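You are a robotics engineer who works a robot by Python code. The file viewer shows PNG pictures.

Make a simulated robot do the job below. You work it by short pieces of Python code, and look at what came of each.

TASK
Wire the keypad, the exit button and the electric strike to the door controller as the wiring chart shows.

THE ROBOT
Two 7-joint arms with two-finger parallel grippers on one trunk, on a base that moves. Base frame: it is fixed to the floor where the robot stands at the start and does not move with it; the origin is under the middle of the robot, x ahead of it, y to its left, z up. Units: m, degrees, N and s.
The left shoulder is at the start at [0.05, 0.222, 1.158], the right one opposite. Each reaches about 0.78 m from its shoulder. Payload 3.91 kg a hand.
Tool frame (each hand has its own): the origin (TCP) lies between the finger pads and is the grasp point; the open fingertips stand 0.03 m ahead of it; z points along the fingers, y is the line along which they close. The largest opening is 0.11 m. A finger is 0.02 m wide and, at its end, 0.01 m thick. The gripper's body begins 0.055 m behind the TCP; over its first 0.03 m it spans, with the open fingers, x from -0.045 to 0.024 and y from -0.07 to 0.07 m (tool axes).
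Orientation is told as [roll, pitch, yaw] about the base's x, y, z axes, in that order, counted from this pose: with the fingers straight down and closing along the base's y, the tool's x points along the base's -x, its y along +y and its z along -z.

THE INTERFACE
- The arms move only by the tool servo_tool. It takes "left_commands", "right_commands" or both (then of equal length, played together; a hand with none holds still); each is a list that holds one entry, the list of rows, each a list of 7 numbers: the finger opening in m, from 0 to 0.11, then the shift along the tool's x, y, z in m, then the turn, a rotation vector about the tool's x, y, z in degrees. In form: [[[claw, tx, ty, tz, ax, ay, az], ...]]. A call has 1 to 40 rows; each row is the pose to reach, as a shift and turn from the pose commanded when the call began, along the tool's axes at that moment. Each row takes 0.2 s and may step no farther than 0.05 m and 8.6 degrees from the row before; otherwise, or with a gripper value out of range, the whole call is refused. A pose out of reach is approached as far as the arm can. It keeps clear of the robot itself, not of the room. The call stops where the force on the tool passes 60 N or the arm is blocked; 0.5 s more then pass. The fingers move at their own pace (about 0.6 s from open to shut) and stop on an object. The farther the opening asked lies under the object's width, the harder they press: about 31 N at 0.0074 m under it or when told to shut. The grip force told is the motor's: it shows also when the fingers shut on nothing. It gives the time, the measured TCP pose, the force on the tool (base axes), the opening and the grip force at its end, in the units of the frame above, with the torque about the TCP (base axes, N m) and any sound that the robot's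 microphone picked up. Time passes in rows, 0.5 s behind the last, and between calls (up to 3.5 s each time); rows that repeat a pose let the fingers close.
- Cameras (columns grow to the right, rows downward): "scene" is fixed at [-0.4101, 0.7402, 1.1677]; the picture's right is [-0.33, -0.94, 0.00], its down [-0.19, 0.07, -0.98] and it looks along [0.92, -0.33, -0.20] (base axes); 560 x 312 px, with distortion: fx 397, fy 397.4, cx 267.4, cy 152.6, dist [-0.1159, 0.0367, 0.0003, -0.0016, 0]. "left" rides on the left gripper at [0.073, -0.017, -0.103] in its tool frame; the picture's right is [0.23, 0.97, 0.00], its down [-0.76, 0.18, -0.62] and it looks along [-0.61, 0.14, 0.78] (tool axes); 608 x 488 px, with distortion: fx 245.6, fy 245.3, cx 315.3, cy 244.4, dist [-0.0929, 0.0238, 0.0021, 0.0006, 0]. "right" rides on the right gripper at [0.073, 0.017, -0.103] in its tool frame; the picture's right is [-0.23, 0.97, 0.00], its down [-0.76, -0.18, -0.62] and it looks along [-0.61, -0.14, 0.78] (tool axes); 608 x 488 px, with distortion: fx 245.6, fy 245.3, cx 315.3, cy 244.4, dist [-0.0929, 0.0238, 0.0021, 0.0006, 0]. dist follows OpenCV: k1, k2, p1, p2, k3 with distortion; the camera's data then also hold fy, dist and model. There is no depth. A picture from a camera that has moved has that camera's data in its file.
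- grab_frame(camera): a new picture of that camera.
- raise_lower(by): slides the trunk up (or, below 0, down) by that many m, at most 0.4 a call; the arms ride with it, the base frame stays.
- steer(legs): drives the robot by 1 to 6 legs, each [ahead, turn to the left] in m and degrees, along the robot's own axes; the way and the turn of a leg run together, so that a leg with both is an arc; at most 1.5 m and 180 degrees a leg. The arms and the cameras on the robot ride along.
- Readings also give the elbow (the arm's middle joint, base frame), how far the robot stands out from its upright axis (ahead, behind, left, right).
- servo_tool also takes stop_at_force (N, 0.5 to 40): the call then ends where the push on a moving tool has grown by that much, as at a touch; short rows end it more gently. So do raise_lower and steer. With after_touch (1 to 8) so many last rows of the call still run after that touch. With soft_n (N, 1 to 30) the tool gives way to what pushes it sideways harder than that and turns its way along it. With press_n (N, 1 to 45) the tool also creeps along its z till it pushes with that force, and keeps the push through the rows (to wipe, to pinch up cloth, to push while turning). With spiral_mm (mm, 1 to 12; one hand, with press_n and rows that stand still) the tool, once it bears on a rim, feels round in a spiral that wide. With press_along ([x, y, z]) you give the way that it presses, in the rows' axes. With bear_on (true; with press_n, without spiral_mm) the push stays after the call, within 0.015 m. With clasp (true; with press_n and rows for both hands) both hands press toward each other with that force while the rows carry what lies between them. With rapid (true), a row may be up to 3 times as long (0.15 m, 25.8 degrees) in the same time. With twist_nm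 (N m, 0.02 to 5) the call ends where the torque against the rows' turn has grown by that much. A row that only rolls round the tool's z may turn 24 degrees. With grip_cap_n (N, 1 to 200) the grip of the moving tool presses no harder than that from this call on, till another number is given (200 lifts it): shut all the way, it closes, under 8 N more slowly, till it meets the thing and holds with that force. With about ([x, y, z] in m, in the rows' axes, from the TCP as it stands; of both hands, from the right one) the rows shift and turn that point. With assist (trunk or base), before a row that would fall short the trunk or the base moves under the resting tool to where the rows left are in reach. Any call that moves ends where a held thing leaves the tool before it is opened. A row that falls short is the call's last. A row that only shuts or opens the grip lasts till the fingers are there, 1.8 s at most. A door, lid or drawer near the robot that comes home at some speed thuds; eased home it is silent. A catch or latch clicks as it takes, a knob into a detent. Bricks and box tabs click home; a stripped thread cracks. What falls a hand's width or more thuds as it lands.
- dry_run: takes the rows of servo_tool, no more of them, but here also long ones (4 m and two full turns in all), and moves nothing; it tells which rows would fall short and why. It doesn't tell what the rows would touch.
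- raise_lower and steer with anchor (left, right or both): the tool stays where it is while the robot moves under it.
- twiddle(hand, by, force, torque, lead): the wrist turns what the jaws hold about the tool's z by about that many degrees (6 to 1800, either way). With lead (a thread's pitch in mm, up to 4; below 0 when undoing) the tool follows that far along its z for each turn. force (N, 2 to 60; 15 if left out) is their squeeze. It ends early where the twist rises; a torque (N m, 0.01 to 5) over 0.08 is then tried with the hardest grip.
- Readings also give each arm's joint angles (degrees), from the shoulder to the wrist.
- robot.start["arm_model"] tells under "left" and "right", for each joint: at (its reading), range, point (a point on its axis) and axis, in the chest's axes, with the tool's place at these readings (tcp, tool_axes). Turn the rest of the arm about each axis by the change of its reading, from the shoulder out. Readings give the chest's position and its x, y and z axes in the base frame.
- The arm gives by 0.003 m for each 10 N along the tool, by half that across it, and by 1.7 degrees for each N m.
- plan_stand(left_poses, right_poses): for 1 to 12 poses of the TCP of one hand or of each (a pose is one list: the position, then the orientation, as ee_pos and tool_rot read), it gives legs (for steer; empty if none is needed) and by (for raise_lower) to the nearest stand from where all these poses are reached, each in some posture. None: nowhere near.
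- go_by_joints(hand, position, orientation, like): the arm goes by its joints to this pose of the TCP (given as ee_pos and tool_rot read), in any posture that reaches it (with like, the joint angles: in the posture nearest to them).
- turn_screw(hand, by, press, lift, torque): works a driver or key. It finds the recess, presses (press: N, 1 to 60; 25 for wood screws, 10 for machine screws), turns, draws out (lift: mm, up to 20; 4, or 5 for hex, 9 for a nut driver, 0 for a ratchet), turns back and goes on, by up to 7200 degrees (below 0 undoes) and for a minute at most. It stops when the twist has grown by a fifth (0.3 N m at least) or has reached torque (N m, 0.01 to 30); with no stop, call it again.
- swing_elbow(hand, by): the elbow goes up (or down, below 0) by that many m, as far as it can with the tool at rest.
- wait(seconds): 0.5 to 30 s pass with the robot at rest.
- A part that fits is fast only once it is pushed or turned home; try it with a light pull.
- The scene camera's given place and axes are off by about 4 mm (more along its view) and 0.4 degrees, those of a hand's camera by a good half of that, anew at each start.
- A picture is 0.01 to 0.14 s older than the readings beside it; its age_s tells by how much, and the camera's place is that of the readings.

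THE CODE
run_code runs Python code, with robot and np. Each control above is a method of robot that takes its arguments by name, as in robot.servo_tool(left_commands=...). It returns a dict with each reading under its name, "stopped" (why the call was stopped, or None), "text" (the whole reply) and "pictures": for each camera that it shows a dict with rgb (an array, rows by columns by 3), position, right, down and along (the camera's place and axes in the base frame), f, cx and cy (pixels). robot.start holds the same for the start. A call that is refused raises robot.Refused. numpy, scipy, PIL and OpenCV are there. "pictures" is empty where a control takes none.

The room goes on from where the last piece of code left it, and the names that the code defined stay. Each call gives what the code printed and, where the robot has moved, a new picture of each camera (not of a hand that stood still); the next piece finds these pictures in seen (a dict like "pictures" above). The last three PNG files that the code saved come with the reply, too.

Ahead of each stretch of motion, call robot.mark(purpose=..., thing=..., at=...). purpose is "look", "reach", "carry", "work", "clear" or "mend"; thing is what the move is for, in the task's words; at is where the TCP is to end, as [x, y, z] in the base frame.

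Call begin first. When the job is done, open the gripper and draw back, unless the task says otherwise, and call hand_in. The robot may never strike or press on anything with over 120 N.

Request:
begin()

```text
The code runs in /workdir/runs/start0.
time: 0.0
left_ee_pos: [0.1967, 0.2795, 1.1461]
left_tool_rot: [0.0, 0.0, -0.1]
left_contact_force: [0.0, -0.2, -0.6]
left_moment: [-0.02, -0.02, 0.04]
left_gripper_width: 0.11
left_grip_force: 0.0
left_joint angles: [26.0, 112.2, 17.8, 140.2, -41.9, 99.8, -127.2]
left_elbow: [0.0168, 0.4968, 1.2721]
right_ee_pos: [0.275, 0.0525, 1.0918]
right_tool_rot: [0.0, 0.0, 0.0]
right_contact_force: [0.0, 0.4, 0.4]
right_moment: [-0.01, -0.02, 0.0]
right_gripper_width: 0.1097
right_grip_force: 0.0
right_joint angles: [96.3, 2.1, -70.9, 108.3, -77.5, 106.2, -71.0]
right_elbow: [0.3455, -0.2146, 1.195]
trunk travel left (down, up): [-0.4, 0.082]
robot x, y, heading: [0.0043, -0.0009, -0.0]
stands out: [0.406, 0.293, 0.567, 0.293]
chest position: [0.0007, 0.0, 1.1572]
chest axes: [[1.0, 0.0, 0.0], [0.0, 1.0, 0.0], [0.0, 0.0, 1.0]]
at 0 s; pictures: scene, right, left
```

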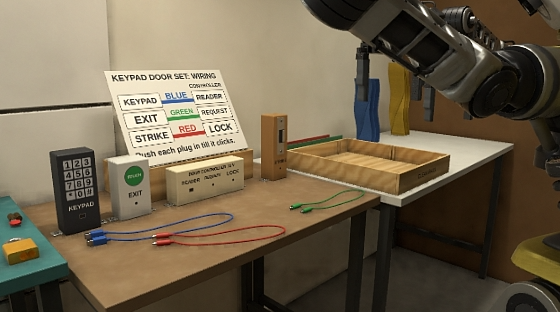

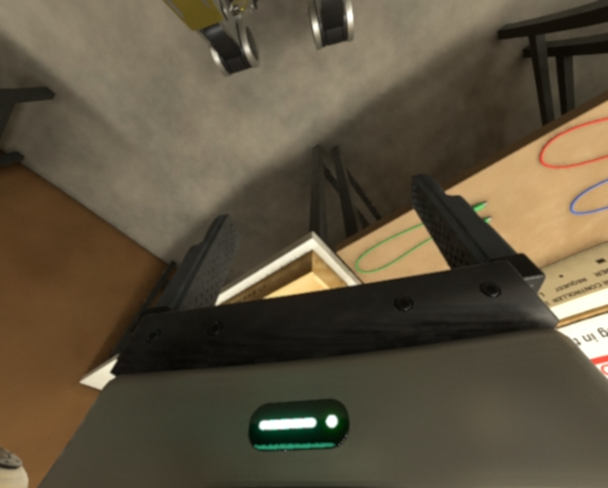

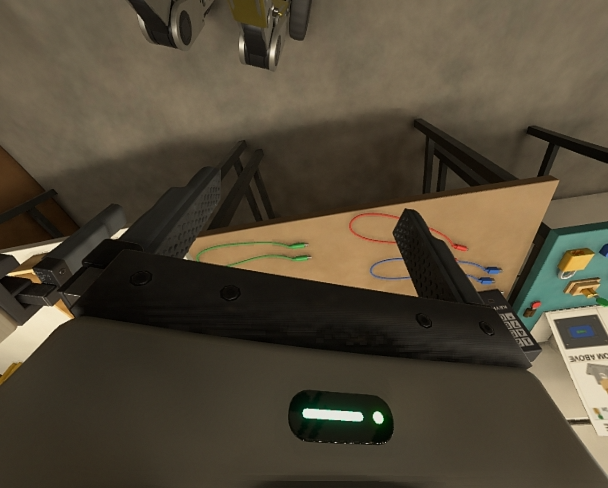

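```python
import numpy as np, cv2
from PIL import Image
print(robot.start.keys())
P=robot.start['pictures']
for k,v in P.items():
    print(k,{a:(b if a!='rgb' else b.shape) for a,b in v.items()})
print(robot.start['arm_model'])
print(robot.start['text'])
def save(img,name,s=1,box=None):
    if box: img=img[box[1]:box[3],box[0]:box[2]]
    Image.fromarray(cv2.resize(np.ascontiguousarray(img),None,fx=s,fy=s,interpolation=cv2.INTER_CUBIC)).save(name)
save(P['scene']['rgb'],'s.png',4,(30,60,400,280))
save(P['left']['rgb'],'l.png',3,(160,130,608,380))
```

```text
dict_keys(['stopped', 'text', 'time', 'left_ee_pos', 'left_tool_rot', 'left_contact_force', 'left_moment', 'left_gripper_width', 'left_grip_force', 'left_joint angles', 'left_elbow', 'right_ee_pos', 'right_tool_rot', 'right_contact_force', 'right_moment', 'right_gripper_width', 'right_grip_force', 'right_joint angles', 'right_elbow', 'trunk travel left (down, up)', 'robot x, y, heading', 'stands out', 'chest position', 'chest axes', 'pictures', 'arm_model'])
scene {'position': array([-0.4101,  0.7402,  1.1677]), 'right': array([-0.3333, -0.9428,  0.    ]), 'down': array([-0.1931,  0.0683, -0.9788]), 'along': array([ 0.9228, -0.3262, -0.2049]), 'f': 397.0, 'cx': 267.4, 'cy': 152.6, 'fy': 397.4, 'dist': array([-0.1159,  0.0367,  0.0003, -0.0016,  0.    ]), 'model': 'radial', 'age_s': 0.12, 'rgb': (312, 560, 3)}
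right {'position': array([0.2015, 0.0686, 1.1946]), 'right': array([2.287e-01, 9.735e-01, 3.000e-04]), 'down': array([ 0.7623, -0.1793,  0.6219]), 'along': array([ 0.6055, -0.142 , -0.7831]), 'f': 245.6, 'cx': 315.3, 'cy': 244.4, 'fy': 245.3, 'dist': array([-0.0929,  0.0238,  0.0021,  0.0006,  0.    ]), 'model': 'radial', 'age_s': 0.128, 'rgb': (488, 608, 3)}
left {'position': array([0.1235, 0.2627, 1.2505]), 'right': array([-2.281e-01,  9.736e-01, -1.000e-04]), 'down': array([0.7611, 0.1783, 0.6237]), 'along': array([ 0.6072,  0.1421, -0.7817]), 'f': 245.6, 'cx': 315.3, 'cy': 244.4, 'fy': 245.3, 'dist': array([-0.0929,  0.0238,  0.0021,  0.0006,  0.    ]), 'model': 'radial', 'age_s': 0.123, 'rgb': (488, 608, 3)}
{'left': {'at': [25.98, 112.17, 17.8, 140.17, -41.95, 99.76, -127.19], 'range': [[-66.0, 170.0], [-23.0, 147.0], [-147.0, 147.0], [2.0, 144.0], [-164.0, 164.0], [-115.0, 115.0], [-172.0, 172.0]], 'point': [[0.05, 0.1578, 0.0], [0.05, 0.2222, 0.0], [0.0352, 0.3049, 0.0303], [0.0155, 0.4955, 0.1144], [0.0795, 0.4333, 0.1447], [0.1961, 0.2795, 0.1779], [0.1961, 0.2795, 0.1229]], 'axis': [[0.0, -1.0, 0.0], [0.899, 0.0, 0.438], [0.1653, -0.9261, -0.3392], [0.6611, 0.3592, -0.6587], [-0.5957, 0.7851, -0.1697], [0.7966, 0.6045, 0.0], [-0.0001, 0.0001, 1.0]], 'slides': [False, False, False, False, False, False, False], 'tcp': [0.1962, 0.2795, -0.0121], 'tool_axes': [[-1.0, -0.0001, -0.0001], [-0.0001, 1.0, -0.0001], [0.0001, -0.0001, -1.0]]}, 'right': {'at': [96.28, 2.14, -70.85, 108.29, -77.52, 106.18, -71.0], 'range': [[-66.0, 170.0], [-23.0, 147.0], [-147.0, 147.0], [2.0, 144.0], [-164.0, 164.0], [-115.0, 115.0], [-172.0, 172.0]], 'point': [[0.05, -0.1578, 0.0], [0.05, -0.2222, 0.0], [0.1387, -0.2256, 0.0098], [0.3456, -0.2145, 0.0391], [0.3356, -0.1256, 0.069], [0.2744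, 0.0523, 0.1236], [0.2744, 0.0523, 0.0686]], 'axis': [[0.0, -1.0, 0.0], [0.1094, 0.0, -0.994], [0.9933, -0.0373, 0.1093], [-0.1155, -0.3277, 0.9377], [-0.3126, 0.908, 0.2789], [-0.9455, -0.3256, 0.0003], [-0.0003, 0.0001, -1.0]], 'slides': [False, False, False, False, False, False, False], 'tcp': [0.2744, 0.0523, -0.0664], 'tool_axes': [[-1.0, 0.0001, 0.0003], [0.0001, 1.0, 0.0001], [-0.0003, 0.0001, -1.0]]}}
time: 0.0
left_ee_pos: [0.1967, 0.2795, 1.1461]
left_tool_rot: [0.0, 0.0, -0.1]
left_contact_force: [0.0, -0.2, -0.6]
left_moment: [-0.02, -0.02, 0.04]
left_gripper_width: 0.11
left_grip_force: 0.0
left_joint angles: [26.0, 112.2, 17.8, 140.2, -41.9, 99.8, -127.2]
left_elbow: [0.0168, 0.4968, 1.2721]
right_ee_pos: [0.275, 0.0525, 1.0918]
right_tool_rot: [0.0, 0.0, 0.0]
right_contact_force: [0.0, 0.4, 0.4]
right_moment: [-0.01, -0.02, 0.0]
right_gripper_width: 0.1097
right_grip_force: 0.0
right_joint angles: [96.3, 2.1, -70.9, 108.3, -77.5, 106.2, -71.0]
right_elbow: [0.3455, -0.2146, 1.195]
trunk travel left (down, up): [-0.4, 0.082]
robot x, y, heading: [0.0043, -0.0009, -0.0]
stands out: [0.406, 0.293, 0.567, 0.293]
chest position: [0.0007, 0.0, 1.1572]
chest axes: [[1.0, 0.0, 0.0], [0.0, 1.0, 0.0], [0.0, 0.0, 1.0]]
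at 0 s; pictures: s.png, l.png
```

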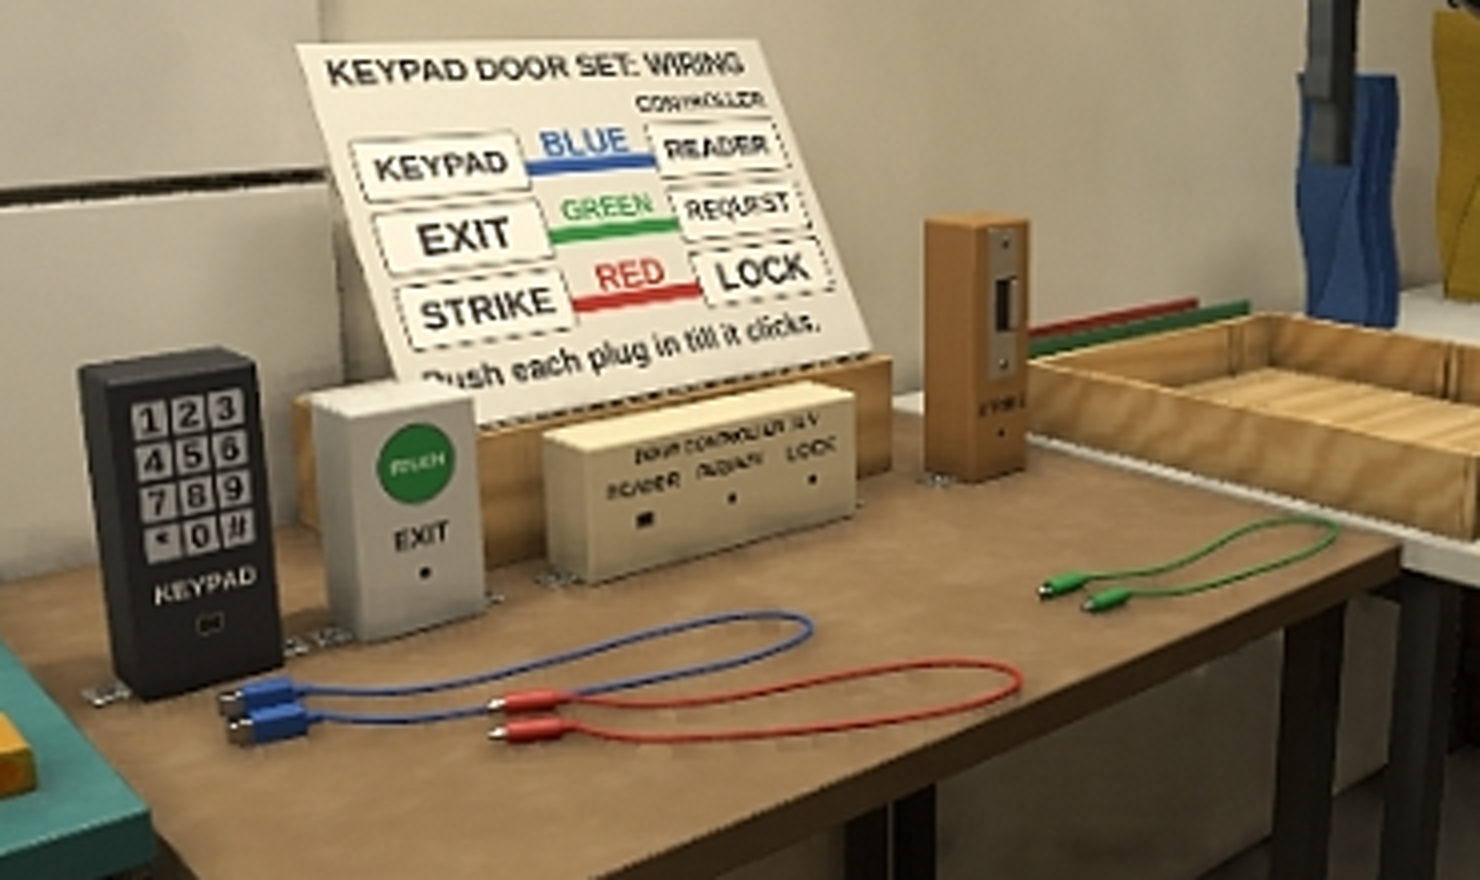

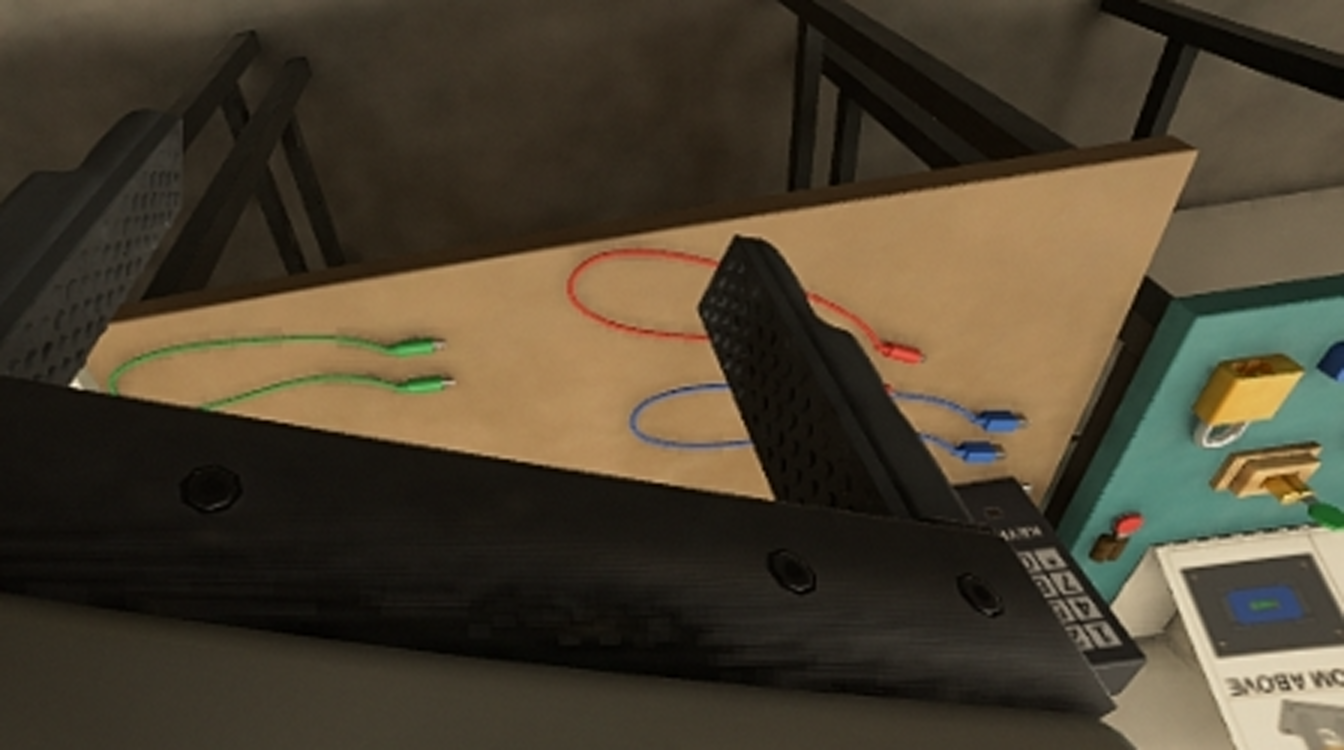

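```python
from scipy.spatial.transform import Rotation as Rot
def K(c): return np.array([[c['f'],0,c['cx']],[0,c['fy'],c['cy']],[0,0,1.]])
def RC(c): return np.array([c['right'],c['down'],c['along']]).T
def ray(c,uv):
    p=cv2.undistortPointsIter(np.array([[uv]],float),K(c),np.array(c['dist']),None,None,(3,50,1e-9))[0,0]
    d=RC(c)@np.array([p[0],p[1],1]); return np.array(c['position']),d/np.linalg.norm(d)
def proj(c,X):
    X=np.atleast_2d(np.array(X,float)); Y=(X-c['position'])@RC(c)
    return cv2.projectPoints(Y,np.zeros(3),np.zeros(3),K(c),np.array(c['dist']))[0][:,0]
def tri(*obs):
    A=np.zeros((3,3));b=np.zeros(3);rs=[ray(c,uv) for c,uv in obs]
    for o,d in rs:
        M=np.eye(3)-np.outer(d,d);A+=M;b+=M@o
    X=np.linalg.solve(A,b)
    return X,[round(float(np.linalg.norm(np.cross(X-o,d))),4) for o,d in rs]
def onz(c,uv,z):
    o,d=ray(c,uv); return o+d*(z-o[2])/d[2]
def onx(c,uv,x):
    o,d=ray(c,uv); return o+d*(x-o[0])/d[0]
np.set_printoptions(precision=4,suppress=True,linewidth=150)
S0,L0,R0=P['scene'],P['left'],P['right']
s=lambda u,v:(30+(u+.5)/4-.5,60+(v+.5)/4-.5)
l=lambda u,v:(160+(u+.5)/3-.5,130+(v+.5)/3-.5)
for n,a,b in [('blue near',(272,724),(997,420)),('blue far',(262,695),(978,451)),('red near',(535,729),(903,353)),('green near',(1108,599),(412,348)),('green far',(1066,583),(422,386)),('keypad sock',(209,623),(994,511)),('red loop',(1022,675),(570,288)),('blue loop',(812,627),(632,420))]:
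    print(n,*tri((S0,s(*a)),(L0,l(*b))))
save(R0['rgb'],'r.png',4,(300,100,608,380))
save(S0['rgb'],'s.png',8,(40,140,220,260))
save(S0['rgb'],'s2.png',8,(190,110,370,230))
```

```text
blue near [0.448  0.8239 0.8063] [0.0041, 0.0041]
blue far [0.4854 0.8311 0.8083] [0.0045, 0.0045]
red near [0.3981 0.688  0.808 ] [0.0027, 0.0027]
green near [0.4892 0.3073 0.8036] [0.0056, 0.0056]
green far [0.5257 0.3221 0.8045] [0.0053, 0.0053]
keypad sock [0.526  0.8603 0.8404] [0.0039, 0.0039]
red loop [0.4047 0.4071 0.8001] [0.0006, 0.0006]
blue loop [0.5248 0.5033 0.7985] [0.0014, 0.0014]
at 0 s; pictures: r.png, s.png, s2.png
```

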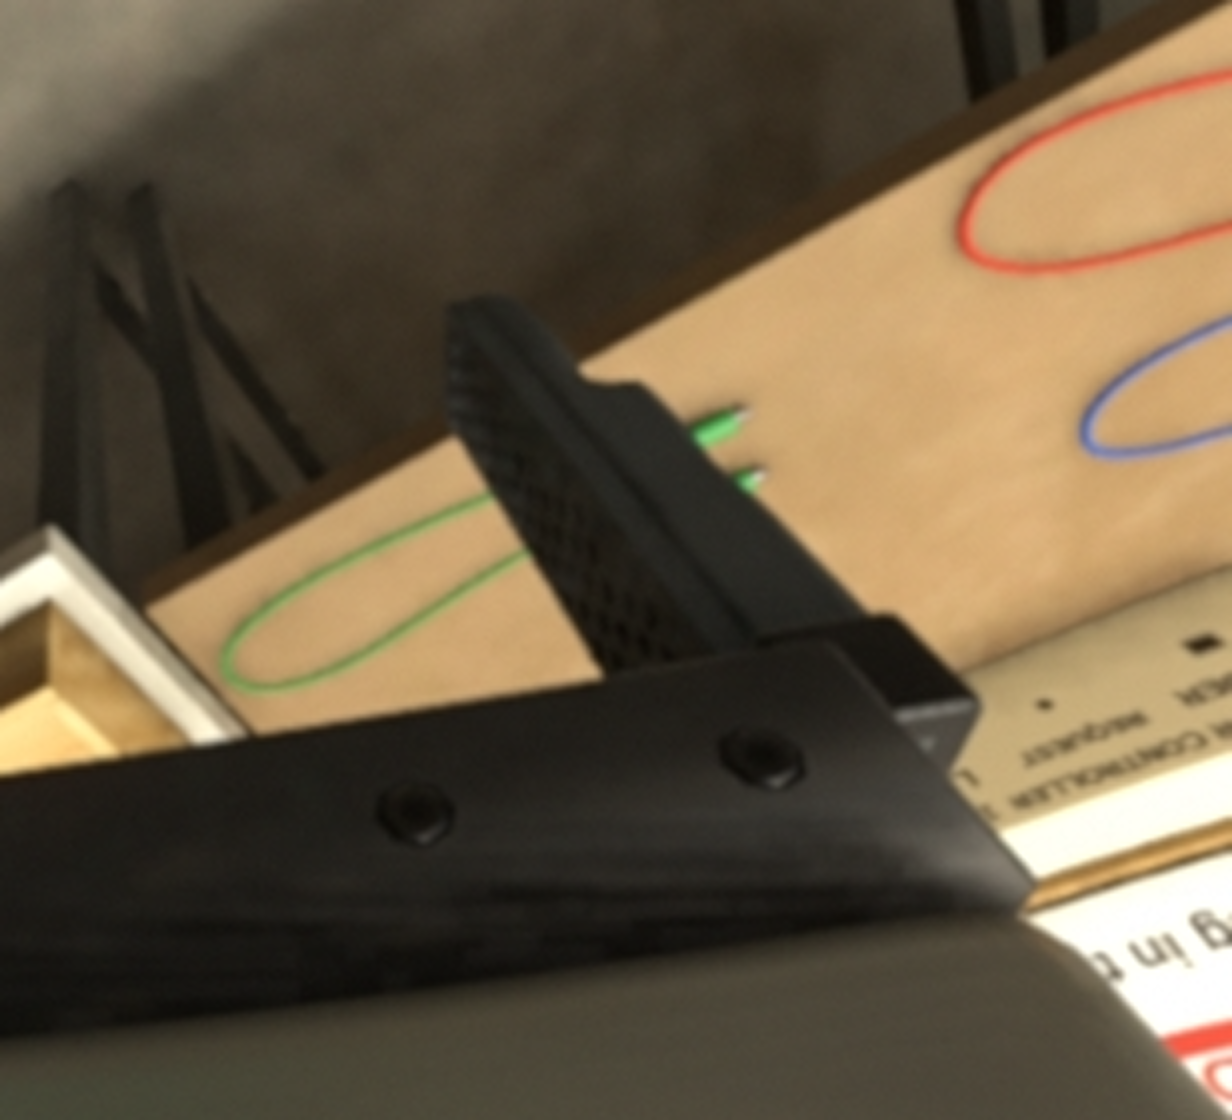

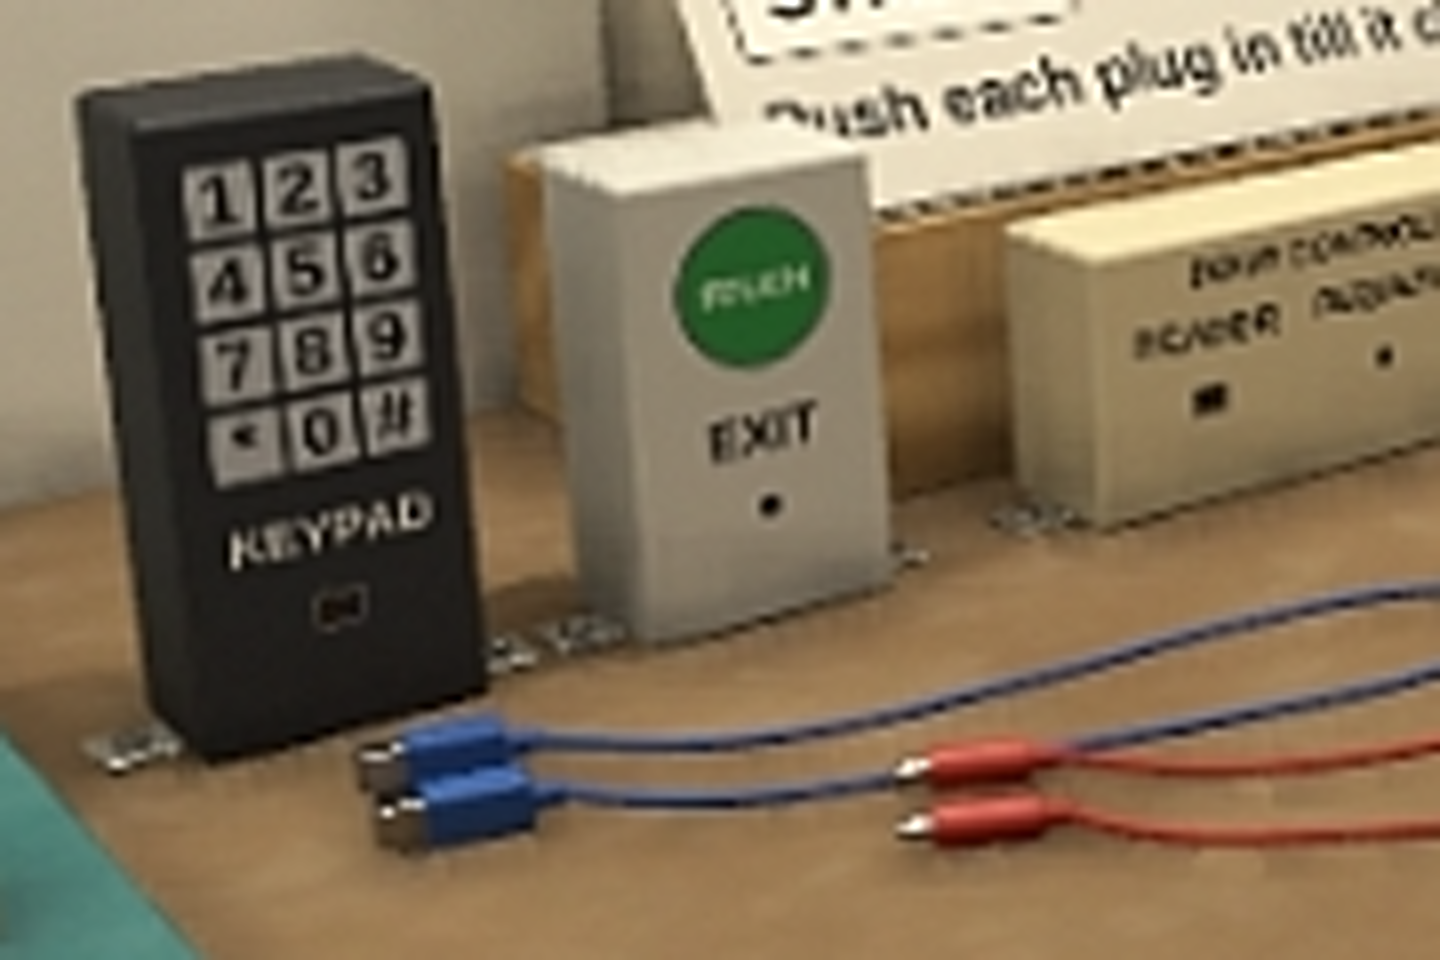

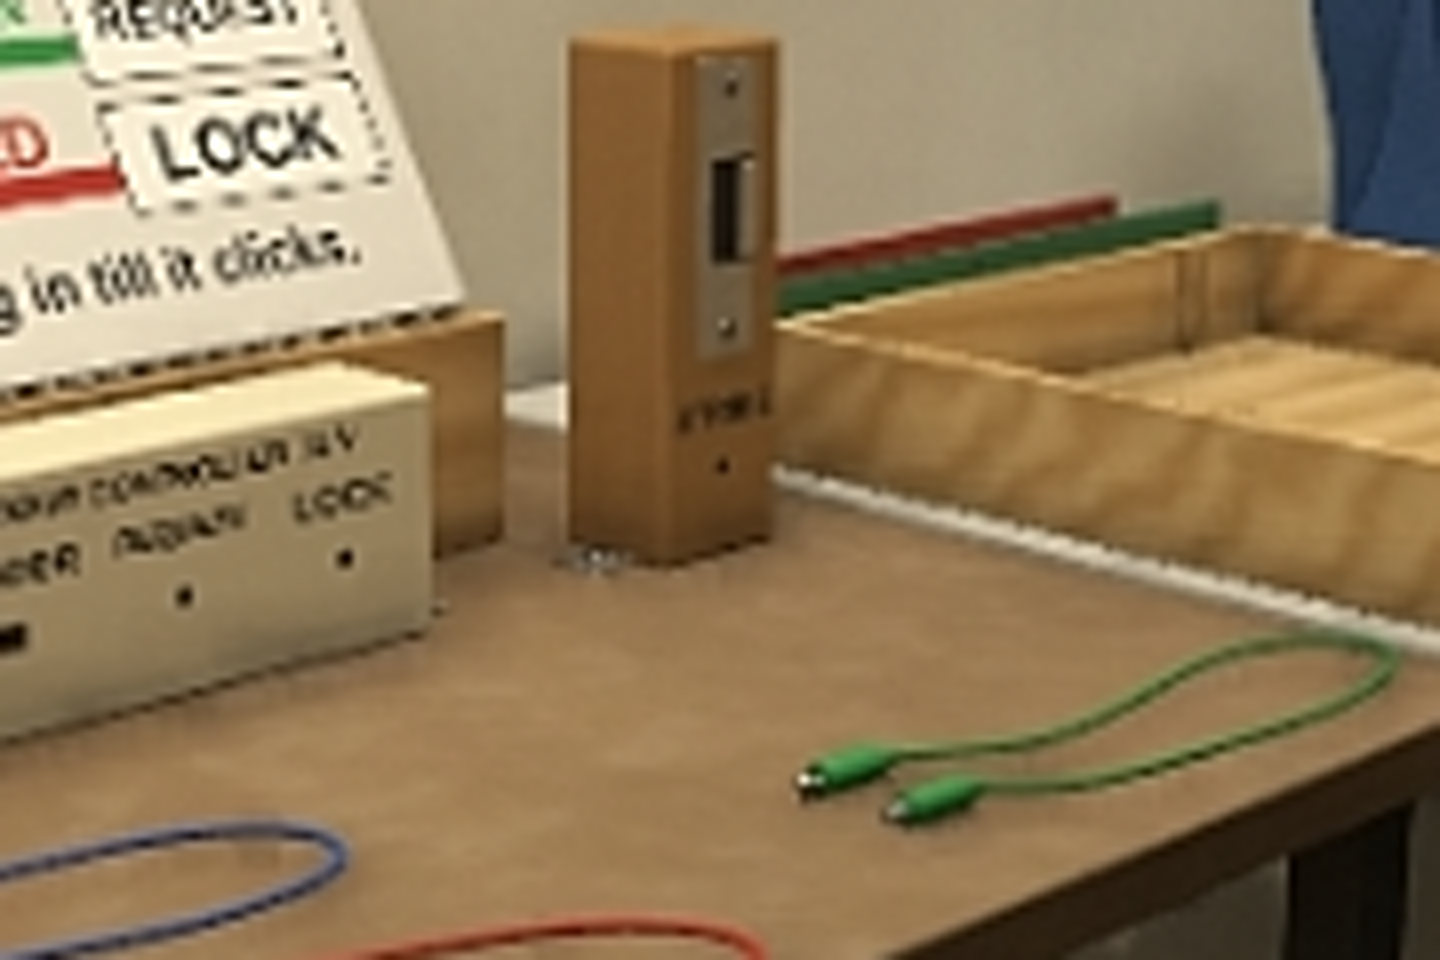

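```python
zt=0.798
a=lambda u,v:(40+(u+.5)/8-.5,140+(v+.5)/8-.5)
b=lambda u,v:(190+(u+.5)/8-.5,110+(v+.5)/8-.5)
pts={'kpL':a(205,765),'kpR':a(488,692),'exL':a(645,645),'exR':a(892,582),'ctL':a(1105,530),'ctR':b(430,632),'stL':b(668,567),'stR':b(775,543),'edgeR':s(1400,545),'edgeM':s(640,855),'kpBack':a(150,712),'stBack':b(570,545)}
W={k:onz(S0,v,zt) for k,v in pts.items()}
for k,v in W.items(): print(k,v)
for n,uv in [('cornerL',l(1195,150)),('e1',l(760,216)),('e2',l(120,323)),('side',l(1050,480))]: print(n,onz(L0,uv,zt))
def onplane(c,uv,p,n):
    o,d=ray(c,uv); return o+d*np.dot(p-o,n)/np.dot(d,n)
for n,A,B,uvs in [('kp','kpL','kpR',[a(340,605),a(135,130),a(430,88)]),('ex','exL','exR',[a(770,505),a(620,197),a(865,155)]),('ct','ctL','ctR',[a(1210,398),a(1385,356),b(345,559),a(1090,265)]),('st','stL','stR',[b(723,465),b(670,50)])]:
    t=W[B]-W[A]; nn=np.array([-t[1],t[0],0]); nn/=np.linalg.norm(nn)
    print(n,np.degrees(np.arctan2(nn[1],nn[0])),np.linalg.norm(t),[onplane(S0,u,W[A],nn) for u in uvs])
def ortho(c,z,x0,x1,y0,y1,res=0.001):
    xs=np.arange(x1,x0,-res);ys=np.arange(y1,y0,-res)
    X,Y=np.meshgrid(xs,ys,indexing='ij')
    Pn=np.stack([X,Y,np.full_like(X,z)],-1).reshape(-1,3)
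    Yc=(Pn-c['position'])@RC(c)
    x=Yc[:,0]/Yc[:,2];y=Yc[:,1]/Yc[:,2];r2=x*x+y*y;k1,k2,p1,p2,k3=c['dist']
    f=1+k1*r2+k2*r2*r2
    u=(x*f+2*p1*x*y+p2*(r2+2*x*x))*c['f']+c['cx'];v=(y*f+p1*(r2+2*y*y)+2*p2*x*y)*c['fy']+c['cy']
    u[Yc[:,2]<0.01]=-10
    return cv2.remap(c['rgb'],u.reshape(X.shape).astype(np.float32),v.reshape(X.shape).astype(np.float32),cv2.INTER_CUBIC)
save(ortho(S0,zt,0.1,0.95,-0.1,1.1),'o1.png'); save(ortho(L0,zt,0.1,0.95,-0.1,1.1),'o2.png')
```

```text
kpL [0.5314 0.9041 0.798 ]
kpR [0.566 0.827 0.798]
exL [0.5925 0.7809 0.798 ]
exR [0.6272 0.702  0.798 ]
ctL [0.6572 0.6277 0.798 ]
ctR [0.7555 0.4093 0.798 ]
stL [0.8125 0.2875 0.798 ]
stR [0.8328 0.2301 0.798 ]
edgeR [0.5431 0.0445 0.798 ]
edgeM [0.2682 0.6541 0.798 ]
kpBack [0.5795 0.926  0.798 ]
stBack [0.8598 0.3157 0.798 ]
cornerL [0.1907 0.7958 0.798 ]
e1 [0.3159 0.5185 0.798 ]
e2 [0.516  0.0752 0.798 ]
side [0.5093 0.9405 0.798 ]
kp 24.227607572323876 0.08446251683112045 [array([0.5492, 0.8644, 0.8364]), array([0.532 , 0.9026, 0.9859]), array([0.5662, 0.8268, 0.986 ])]
ex 23.708662351585968 0.08617127667202434 [array([0.6109, 0.7392, 0.8343]), array([0.5943, 0.7768, 0.943 ]), array([0.6275, 0.7013, 0.9435])]
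ct 24.21606889245086 0.23946646117993786 [array([0.6758, 0.5865, 0.8365]), array([0.707 , 0.5169, 0.8366]), array([0.7381, 0.4478, 0.8362]), array([0.6571, 0.628 , 0.8933])]
st 19.473348471939985 0.060920444035065316 [array([0.8227, 0.2588, 0.8379]), array([0.8126, 0.2873, 1.0185])]
at 0 s; pictures: o1.png, o2.png
```

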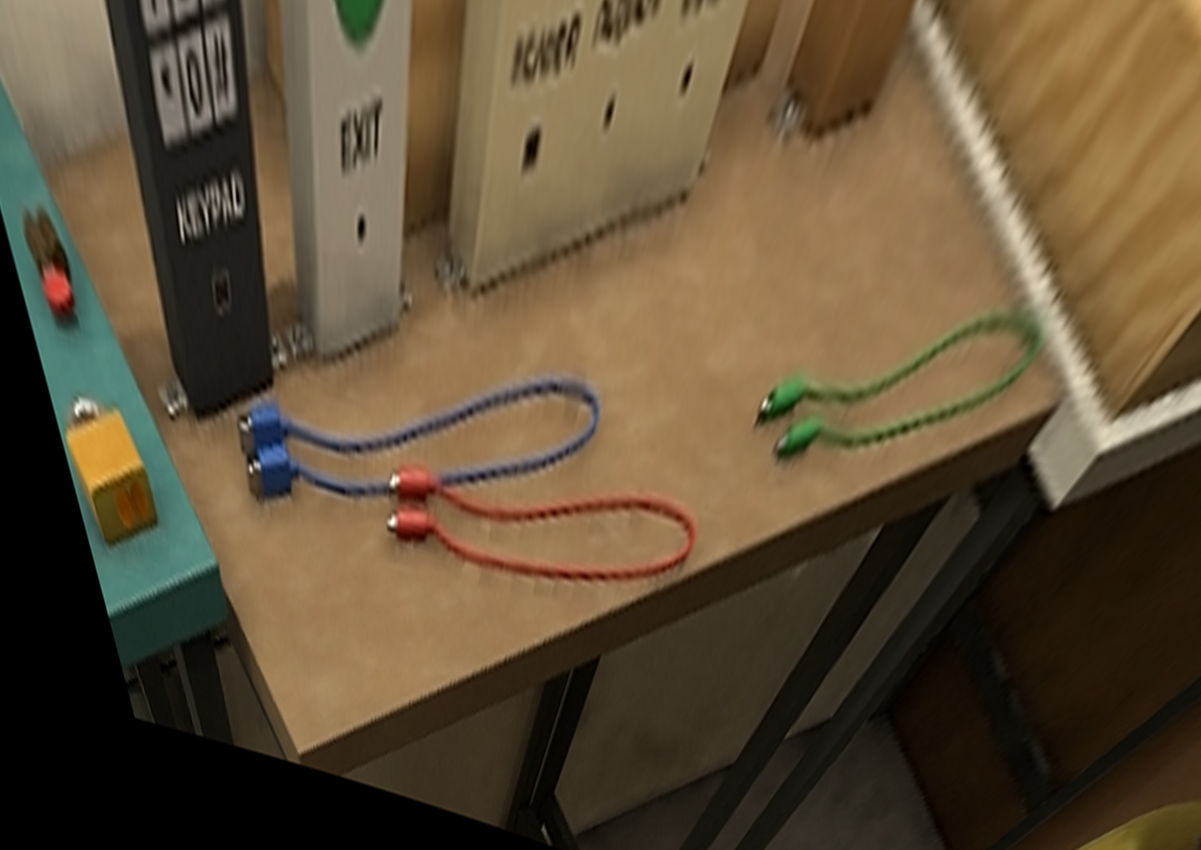

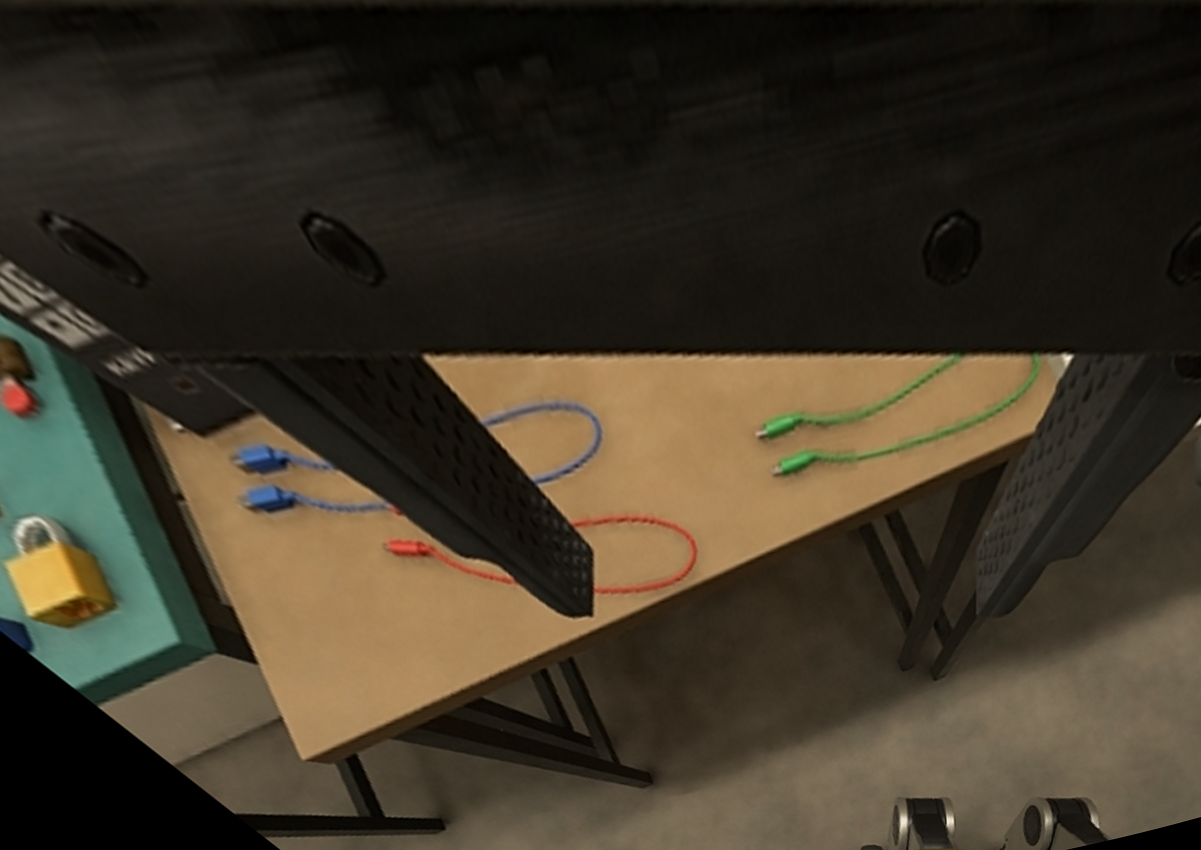

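```python
PSI=24.2
def Tm(psi): return Rot.from_euler('z',psi,degrees=True).as_matrix()
TB=Tm(PSI)
def T2B(p): return TB@np.array(p,float)
def B2T(p): return np.array(p,float)@TB
RH=np.diag([-1.,1,-1])
def Rof(rpy): return Rot.from_euler('xyz',rpy,degrees=True).as_matrix()@RH
def rpyof(R): return Rot.from_matrix(R@RH).as_euler('xyz',degrees=True)
AM=robot.start['arm_model']
def fk(h,q,full=False):
    m=AM[h];R=np.eye(3);t=np.zeros(3);pts=[];axs=[]
    for i in range(7):
        p=np.array(m['point'][i]);ax=np.array(m['axis'][i]);ax=ax/np.linalg.norm(ax)
        pts.append(R@p+t);axs.append(R@ax)
        Ri=Rot.from_rotvec(ax*np.radians(q[i]-m['at'][i])).as_matrix()
        t=R@(p-Ri@p)+t;R=R@Ri
    P_=R@np.array(m['tcp'])+t;Rt=R@np.array(m['tool_axes']).T
    return (P_,Rt,np.array(pts),np.array(axs)) if full else (P_,Rt)
print(fk('left',AM['left']['at']))
from scipy.optimize import least_squares
def ik(h,p,R,q0,w=0.002):
    rg=np.array(AM[h]['range']);mid=rg.mean(1);hw=(rg[:,1]-rg[:,0])/2
    def f(q):
        P_,Rt=fk(h,q)
        return np.r_[(P_-p)*10,Rot.from_matrix(Rt@R.T).as_rotvec()*2,w*10*((q-mid)/hw)**3]
    r=least_squares(f,np.clip(q0,rg[:,0]+1,rg[:,1]-1),bounds=(rg[:,0],rg[:,1]),max_nfev=60)
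    return r.x,np.linalg.norm(r.fun[:6])
TILT=30
def pose(tipT,yaw,tilt=TILT):
    R=Rof([0,-tilt,yaw]);return T2B(tipT)-R[:,2]*0.03,R
targets={'redN':((0.645,0.464,0.805),88),'redF':((0.68,0.45,0.805),88),'lock':((0.835,0.106,0.837),PSI),'strike':((0.835,-0.10,0.837),PSI),
'bluN':((0.746,0.568,0.805),92),'bluF':((0.783,0.559,0.805),92),'keypad':((0.835,0.563,0.837),PSI),'reader':((0.835,0.258,0.837),PSI),
'grnN':((0.572,0.08,0.805),112),'grnF':((0.611,0.078,0.805),112),'exit':((0.835,0.424,0.837),PSI),'req':((0.835,0.1815,0.837),PSI)}
PL=[list(pose(*v)[0])+list(rpyof(pose(*v)[1])) for v in targets.values()]
for kw in ('left_poses','right_poses'):
    try: print(kw,robot.plan_stand(**{kw:PL})['text'])
    except Exception as e: print(e)
def test(h,u0,v0,head,cz):
    c=T2B((u0,v0,cz));Rb=Tm(head);q=np.array(AM[h]['at'])
    print(h,u0,v0,head,cz,c)
    for k,v in targets.items():
        p,R=pose(*v);q,e=ik(h,Rb.T@(p-c),Rb.T@R,q)
        print('  ',k,np.round(q),round(e,3),'elbow',B2T(Rb@fk(h,q,True)[2][3]+c))
test('left',0.18,0.08,0,1.12);test('right',0.18,0.40,49,1.12)
# table legs on the floor
for uv in [(250,35),(300,62),(785,0),(1105,5)]: print(B2T(onz(L0,l(*uv),0.02)))
save(S0['rgb'],'s.png',4,(230,0,560,312));save(L0['rgb'],'l.png',2)
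```

```text
(array([ 0.1962,  0.2795, -0.0121]), array([[-1.    , -0.0001,  0.0001],
       [-0.0001,  1.    , -0.0001],
       [-0.0001, -0.0001, -1.    ]]))
left_poses legs: [[0.0, 33.7], [0.2704, 0.0], [0.0, -33.7]]
by: 0.0
right_poses legs: [[0.0, 80.5], [0.4562, 0.0], [0.0, -20.5]]
by: 0.0
left 0.18 0.08 0 1.12 [0.1314 0.1468 1.12  ]
   redN [  -4.  107.  -37.  121. -126.   64.  -46.] 0.0 elbow [0.4536 0.5161 1.1958]
   redF [ -19.  103.  -17.  115. -123.   68.  -51.] 0.0 elbow [0.4707 0.512  1.1733]
   lock [ -66.  147.   33.   90. -105.   41.  -90.] 0.063 elbow [0.5985 0.3031 1.2087]
   strike [ -66.  147.   46.   95. -108.   37.  -86.] 1.397 elbow [0.5978 0.3002 1.2121]
   bluN [  -6.   94.  -23.   86. -117.   64.  -78.] 0.0 elbow [0.4564 0.5255 1.1306]
   bluF [  53.   84.  -73.   77. -121.   70.  -85.] 0.0 elbow [0.4762 0.5129 1.0947]
   keypad [  80.   92. -100.   71.  -90.   41. -172.] 0.162 elbow [0.4453 0.5313 1.1152]
   reader [  73.   70.  -86.   97. -123.   61. -120.] 0.0 elbow [0.5328 0.465  1.0869]
   grnN [  94.   20. -119.  101.  -85.   91.   11.] 0.0 elbow [0.6119 0.2209 1.1311]
   grnF [  94.   20. -119.   93.  -86.   92.    3.] 0.0 elbow [0.6125 0.2244 1.1278]
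   exit [  46.   87.  -61.   88. -108.   48. -147.] 0.0 elbow [0.4644 0.5209 1.1053]
   req [  80.   59.  -93.   95. -125.   65. -110.] 0.0 elbow [0.5697 0.417  1.0884]
right 0.18 0.4 49 1.12 [0.0002 0.4386 1.12  ]
   redN [  78.   54. -101.  118. -124.   49. -144.] 0.0 elbow [0.5827 0.0881 1.0754]
   redF [  80.   56. -103.  112. -117.   45. -153.] 0.0 elbow [0.5806 0.0813 1.0845]
   lock [  55.   85.  -70.   93. -114.   52. -138.] 0.0 elbow [ 0.4806 -0.0303  1.0991]
   strike [  79.   94. -100.   70.  -90.   40. -172.] 0.231 elbow [ 0.4442 -0.0512  1.1163]
   bluN [  82.   31. -101.   80. -100.   44. -170.] 0.0 elbow [0.6136 0.2048 1.0784]
   bluF [  89.   29. -114.   75.  -90.   36. -172.] 0.12 elbow [0.6167 0.2181 1.1089]
   keypad [  86.   11. -103.   54. -116.   67. -102.] 0.0 elbow [0.6013 0.3104 1.0928]
   reader [  76.   66.  -89.   97. -125.   64. -115.] 0.0 elbow [0.551  0.0353 1.0867]
   grnN [ -21.  126.  -58.  109. -154.  -39. -158.] 0.0 elbow [0.4863 0.0217 1.2677]
   grnF [ -29.  126.  -50.  101. -154.  -43. -153.] 0.0 elbow [0.5047 0.0315 1.2581]
   exit [ -66.  147.   37.   92. -106.   42.  -88.] 0.321 elbow [0.6007 0.1822 1.2096]
   req [ -49.  122.   12.   97. -108.   31. -108.] 0.0 elbow [0.5463 0.0503 1.2126]
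[ 0.4811 -0.2227  0.02  ]
[ 0.5409 -0.1562  0.02  ]
[0.5877 0.6351 0.02  ]
[0.6773 1.172  0.02  ]
at 0 s; pictures: scene, s.png, l.png
```

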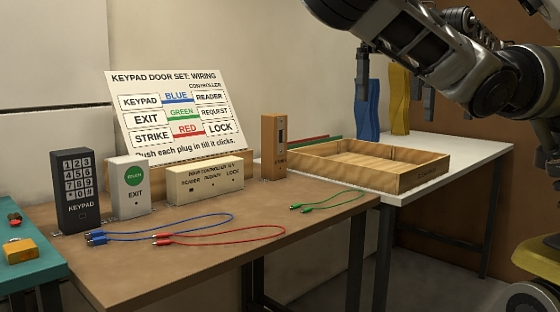

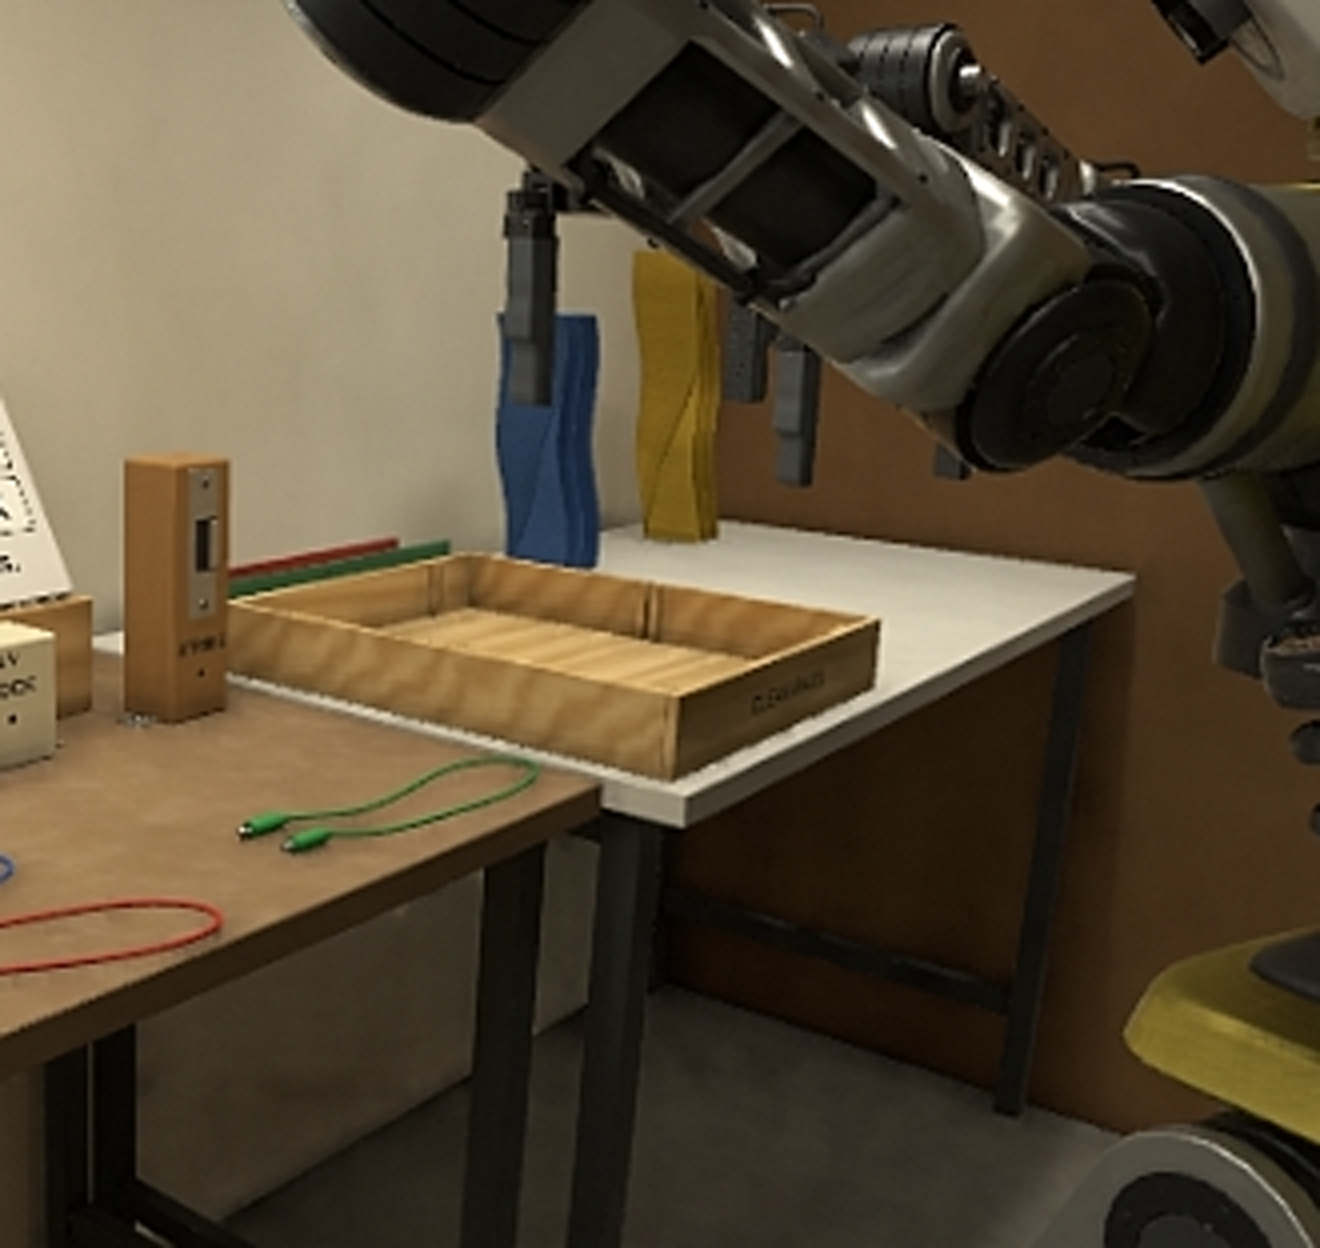

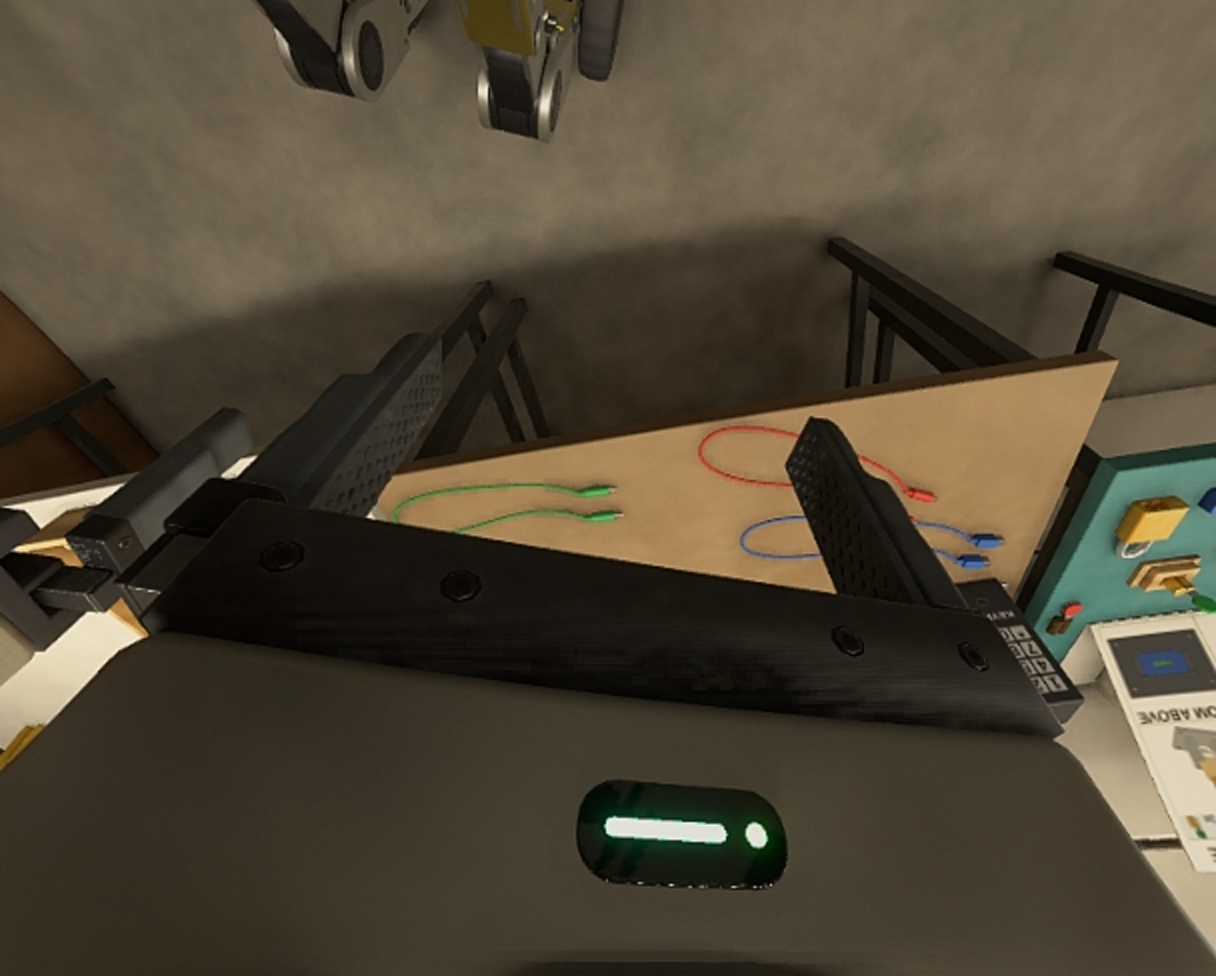

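```python
def ik2(h,p,R,q0):
    rg=np.array(AM[h]['range']);mid=rg.mean(1);hw=(rg[:,1]-rg[:,0])/2
    q=np.array(q0,float)
    for it in range(150):
        P_,Rt,pts,axs=fk(h,q,True)
        e=np.r_[p-P_,Rot.from_matrix(R@Rt.T).as_rotvec()*0.2]
        J=np.vstack([np.cross(axs,P_-pts).T,axs.T*0.2])
        Jp=J.T@np.linalg.inv(J@J.T+1e-4*np.eye(6))
        g=-((q-mid)/hw)**5*0.15
        dq=Jp@e+(np.eye(7)-np.linalg.pinv(J)@J)@g*(it<130)
        dq*=min(1,0.25/np.abs(dq).max())
        q=np.clip(q+np.degrees(dq),rg[:,0],rg[:,1])
    return q,np.linalg.norm(e),np.minimum(q-rg[:,0],rg[:,1]-q).min()
def test(h,u0,v0,head,cz):
    c=T2B((u0,v0,cz));Rb=Tm(head)
    print(h,u0,v0,head,cz,c)
    for k,v in targets.items():
        p,R=pose(*v);q,e,m=ik2(h,Rb.T@(p-c),Rb.T@R,[50,75,-60,95,-110,60,-100])
        print('  ',k,np.round(q),round(e,3),'margin',round(m),'elbow',B2T(Rb@fk(h,q,True)[2][3]+c))
test('left',0.19,0.10,0,1.157);test('left',0.19,0.10,10,1.157)
print(B2T(onz(L0,(257,68),0.35)),onz(L0,(257,68),0.35),onz(R0,(237,73),0.35),tri((L0,(257,68)),(R0,(333,47))))
```

```text
left 0.19 0.1 0 1.157 [0.1323 0.1691 1.157 ]
   redN [  17.   95.  -56.  121. -134.   73.  -47.] 0.0 margin 23 elbow [0.4567 0.5505 1.1671]
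   redF [  33.   88.  -65.  114. -133.   78.  -53.] 0.0 margin 30 elbow [0.4692 0.5435 1.137 ]
   lock [  81.   42. -101.   86. -127.   65.  -98.] 0.0 margin 37 elbow [0.6126 0.3567 1.116 ]
   strike [  81.   -1. -103.   38. -115.   63. -105.] 0.0 margin 22 elbow [0.5832 0.1397 1.1034]
   bluN [  32.   89.  -62.   88. -124.   64.  -73.] 0.0 margin 40 elbow [0.4677 0.5445 1.1408]
   bluF [  49.   82.  -74.   79. -123.   67.  -78.] 0.0 margin 41 elbow [0.4914 0.5282 1.1209]
   keypad [  34.   90.  -62.   69.  -80.   34. -172.] 0.023 margin 0 elbow [0.4638 0.547  1.1494]
   reader [  70.   67.  -88.   97. -129.   59. -113.] 0.0 margin 35 elbow [0.5511 0.473  1.1103]
   grnN [  86.   16. -116.   95.  -90.   93.   12.] 0.0 margin 22 elbow [0.6173 0.222  1.1272]
   grnF [  85.   17. -115.   87.  -91.   93.    4.] 0.0 margin 22 elbow [0.6178 0.2254 1.1256]
   exit [  47.   85.  -69.   90. -114.   44. -139.] 0.0 margin 33 elbow [0.4809 0.5364 1.1331]
   req [  76.   55.  -96.   93. -129.   63. -105.] 0.0 margin 35 elbow [0.5868 0.4207 1.1111]
left 0.19 0.1 10 1.157 [0.1323 0.1691 1.157 ]
   redN [  54.   79.  -83.  115. -136.   83.  -55.] 0.0 margin 28 elbow [0.4258 0.5665 1.1125]
   redF [  64.   73.  -91.  108. -133.   83.  -57.] 0.0 margin 31 elbow [0.4545 0.5492 1.1088]
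   lock [  83.   25. -104.   74. -122.   61. -104.] 0.0 margin 42 elbow [0.586  0.3424 1.1176]
   strike [  77.  -18. -103.   16. -112.   59. -118.] 0.057 margin 5 elbow [0.5267 0.1297 1.0916]
   bluN [  63.   73.  -87.   81. -126.   70.  -77.] 0.0 margin 38 elbow [0.4534 0.5502 1.1105]
   bluF [  70.   66.  -92.   71. -123.   69.  -81.] 0.0 margin 41 elbow [0.4844 0.5264 1.1071]
   keypad [  60.   74.  -76.   63.  -92.   43. -172.] 0.017 margin 0 elbow [0.4488 0.5533 1.111 ]
   reader [  78.   50.  -97.   87. -125.   57. -116.] 0.0 margin 39 elbow [0.5407 0.4632 1.1127]
   grnN [  85.    3. -116.   84.  -90.   94.    4.] 0.0 margin 21 elbow [0.5798 0.2285 1.1232]
   grnF [  84.    3. -114.   76.  -92.   95.   -4.] 0.0 margin 20 elbow [0.579  0.2275 1.1187]
   exit [  72.   69.  -90.   82. -113.   47. -142.] 0.0 margin 30 elbow [0.4748 0.5363 1.1175]
   req [  81.   38. -101.   82. -125.   60. -108.] 0.0 margin 39 elbow [0.5691 0.408  1.1153]
[0.2061 0.0083 0.35  ] [0.1846 0.092  0.35  ] [ 0.1769 -0.1609  0.35  ] (array([0.1807, 0.1149, 0.4634]), [0.0041, 0.0041])
at 0 s; pictures: none, as the robot has not moved
```

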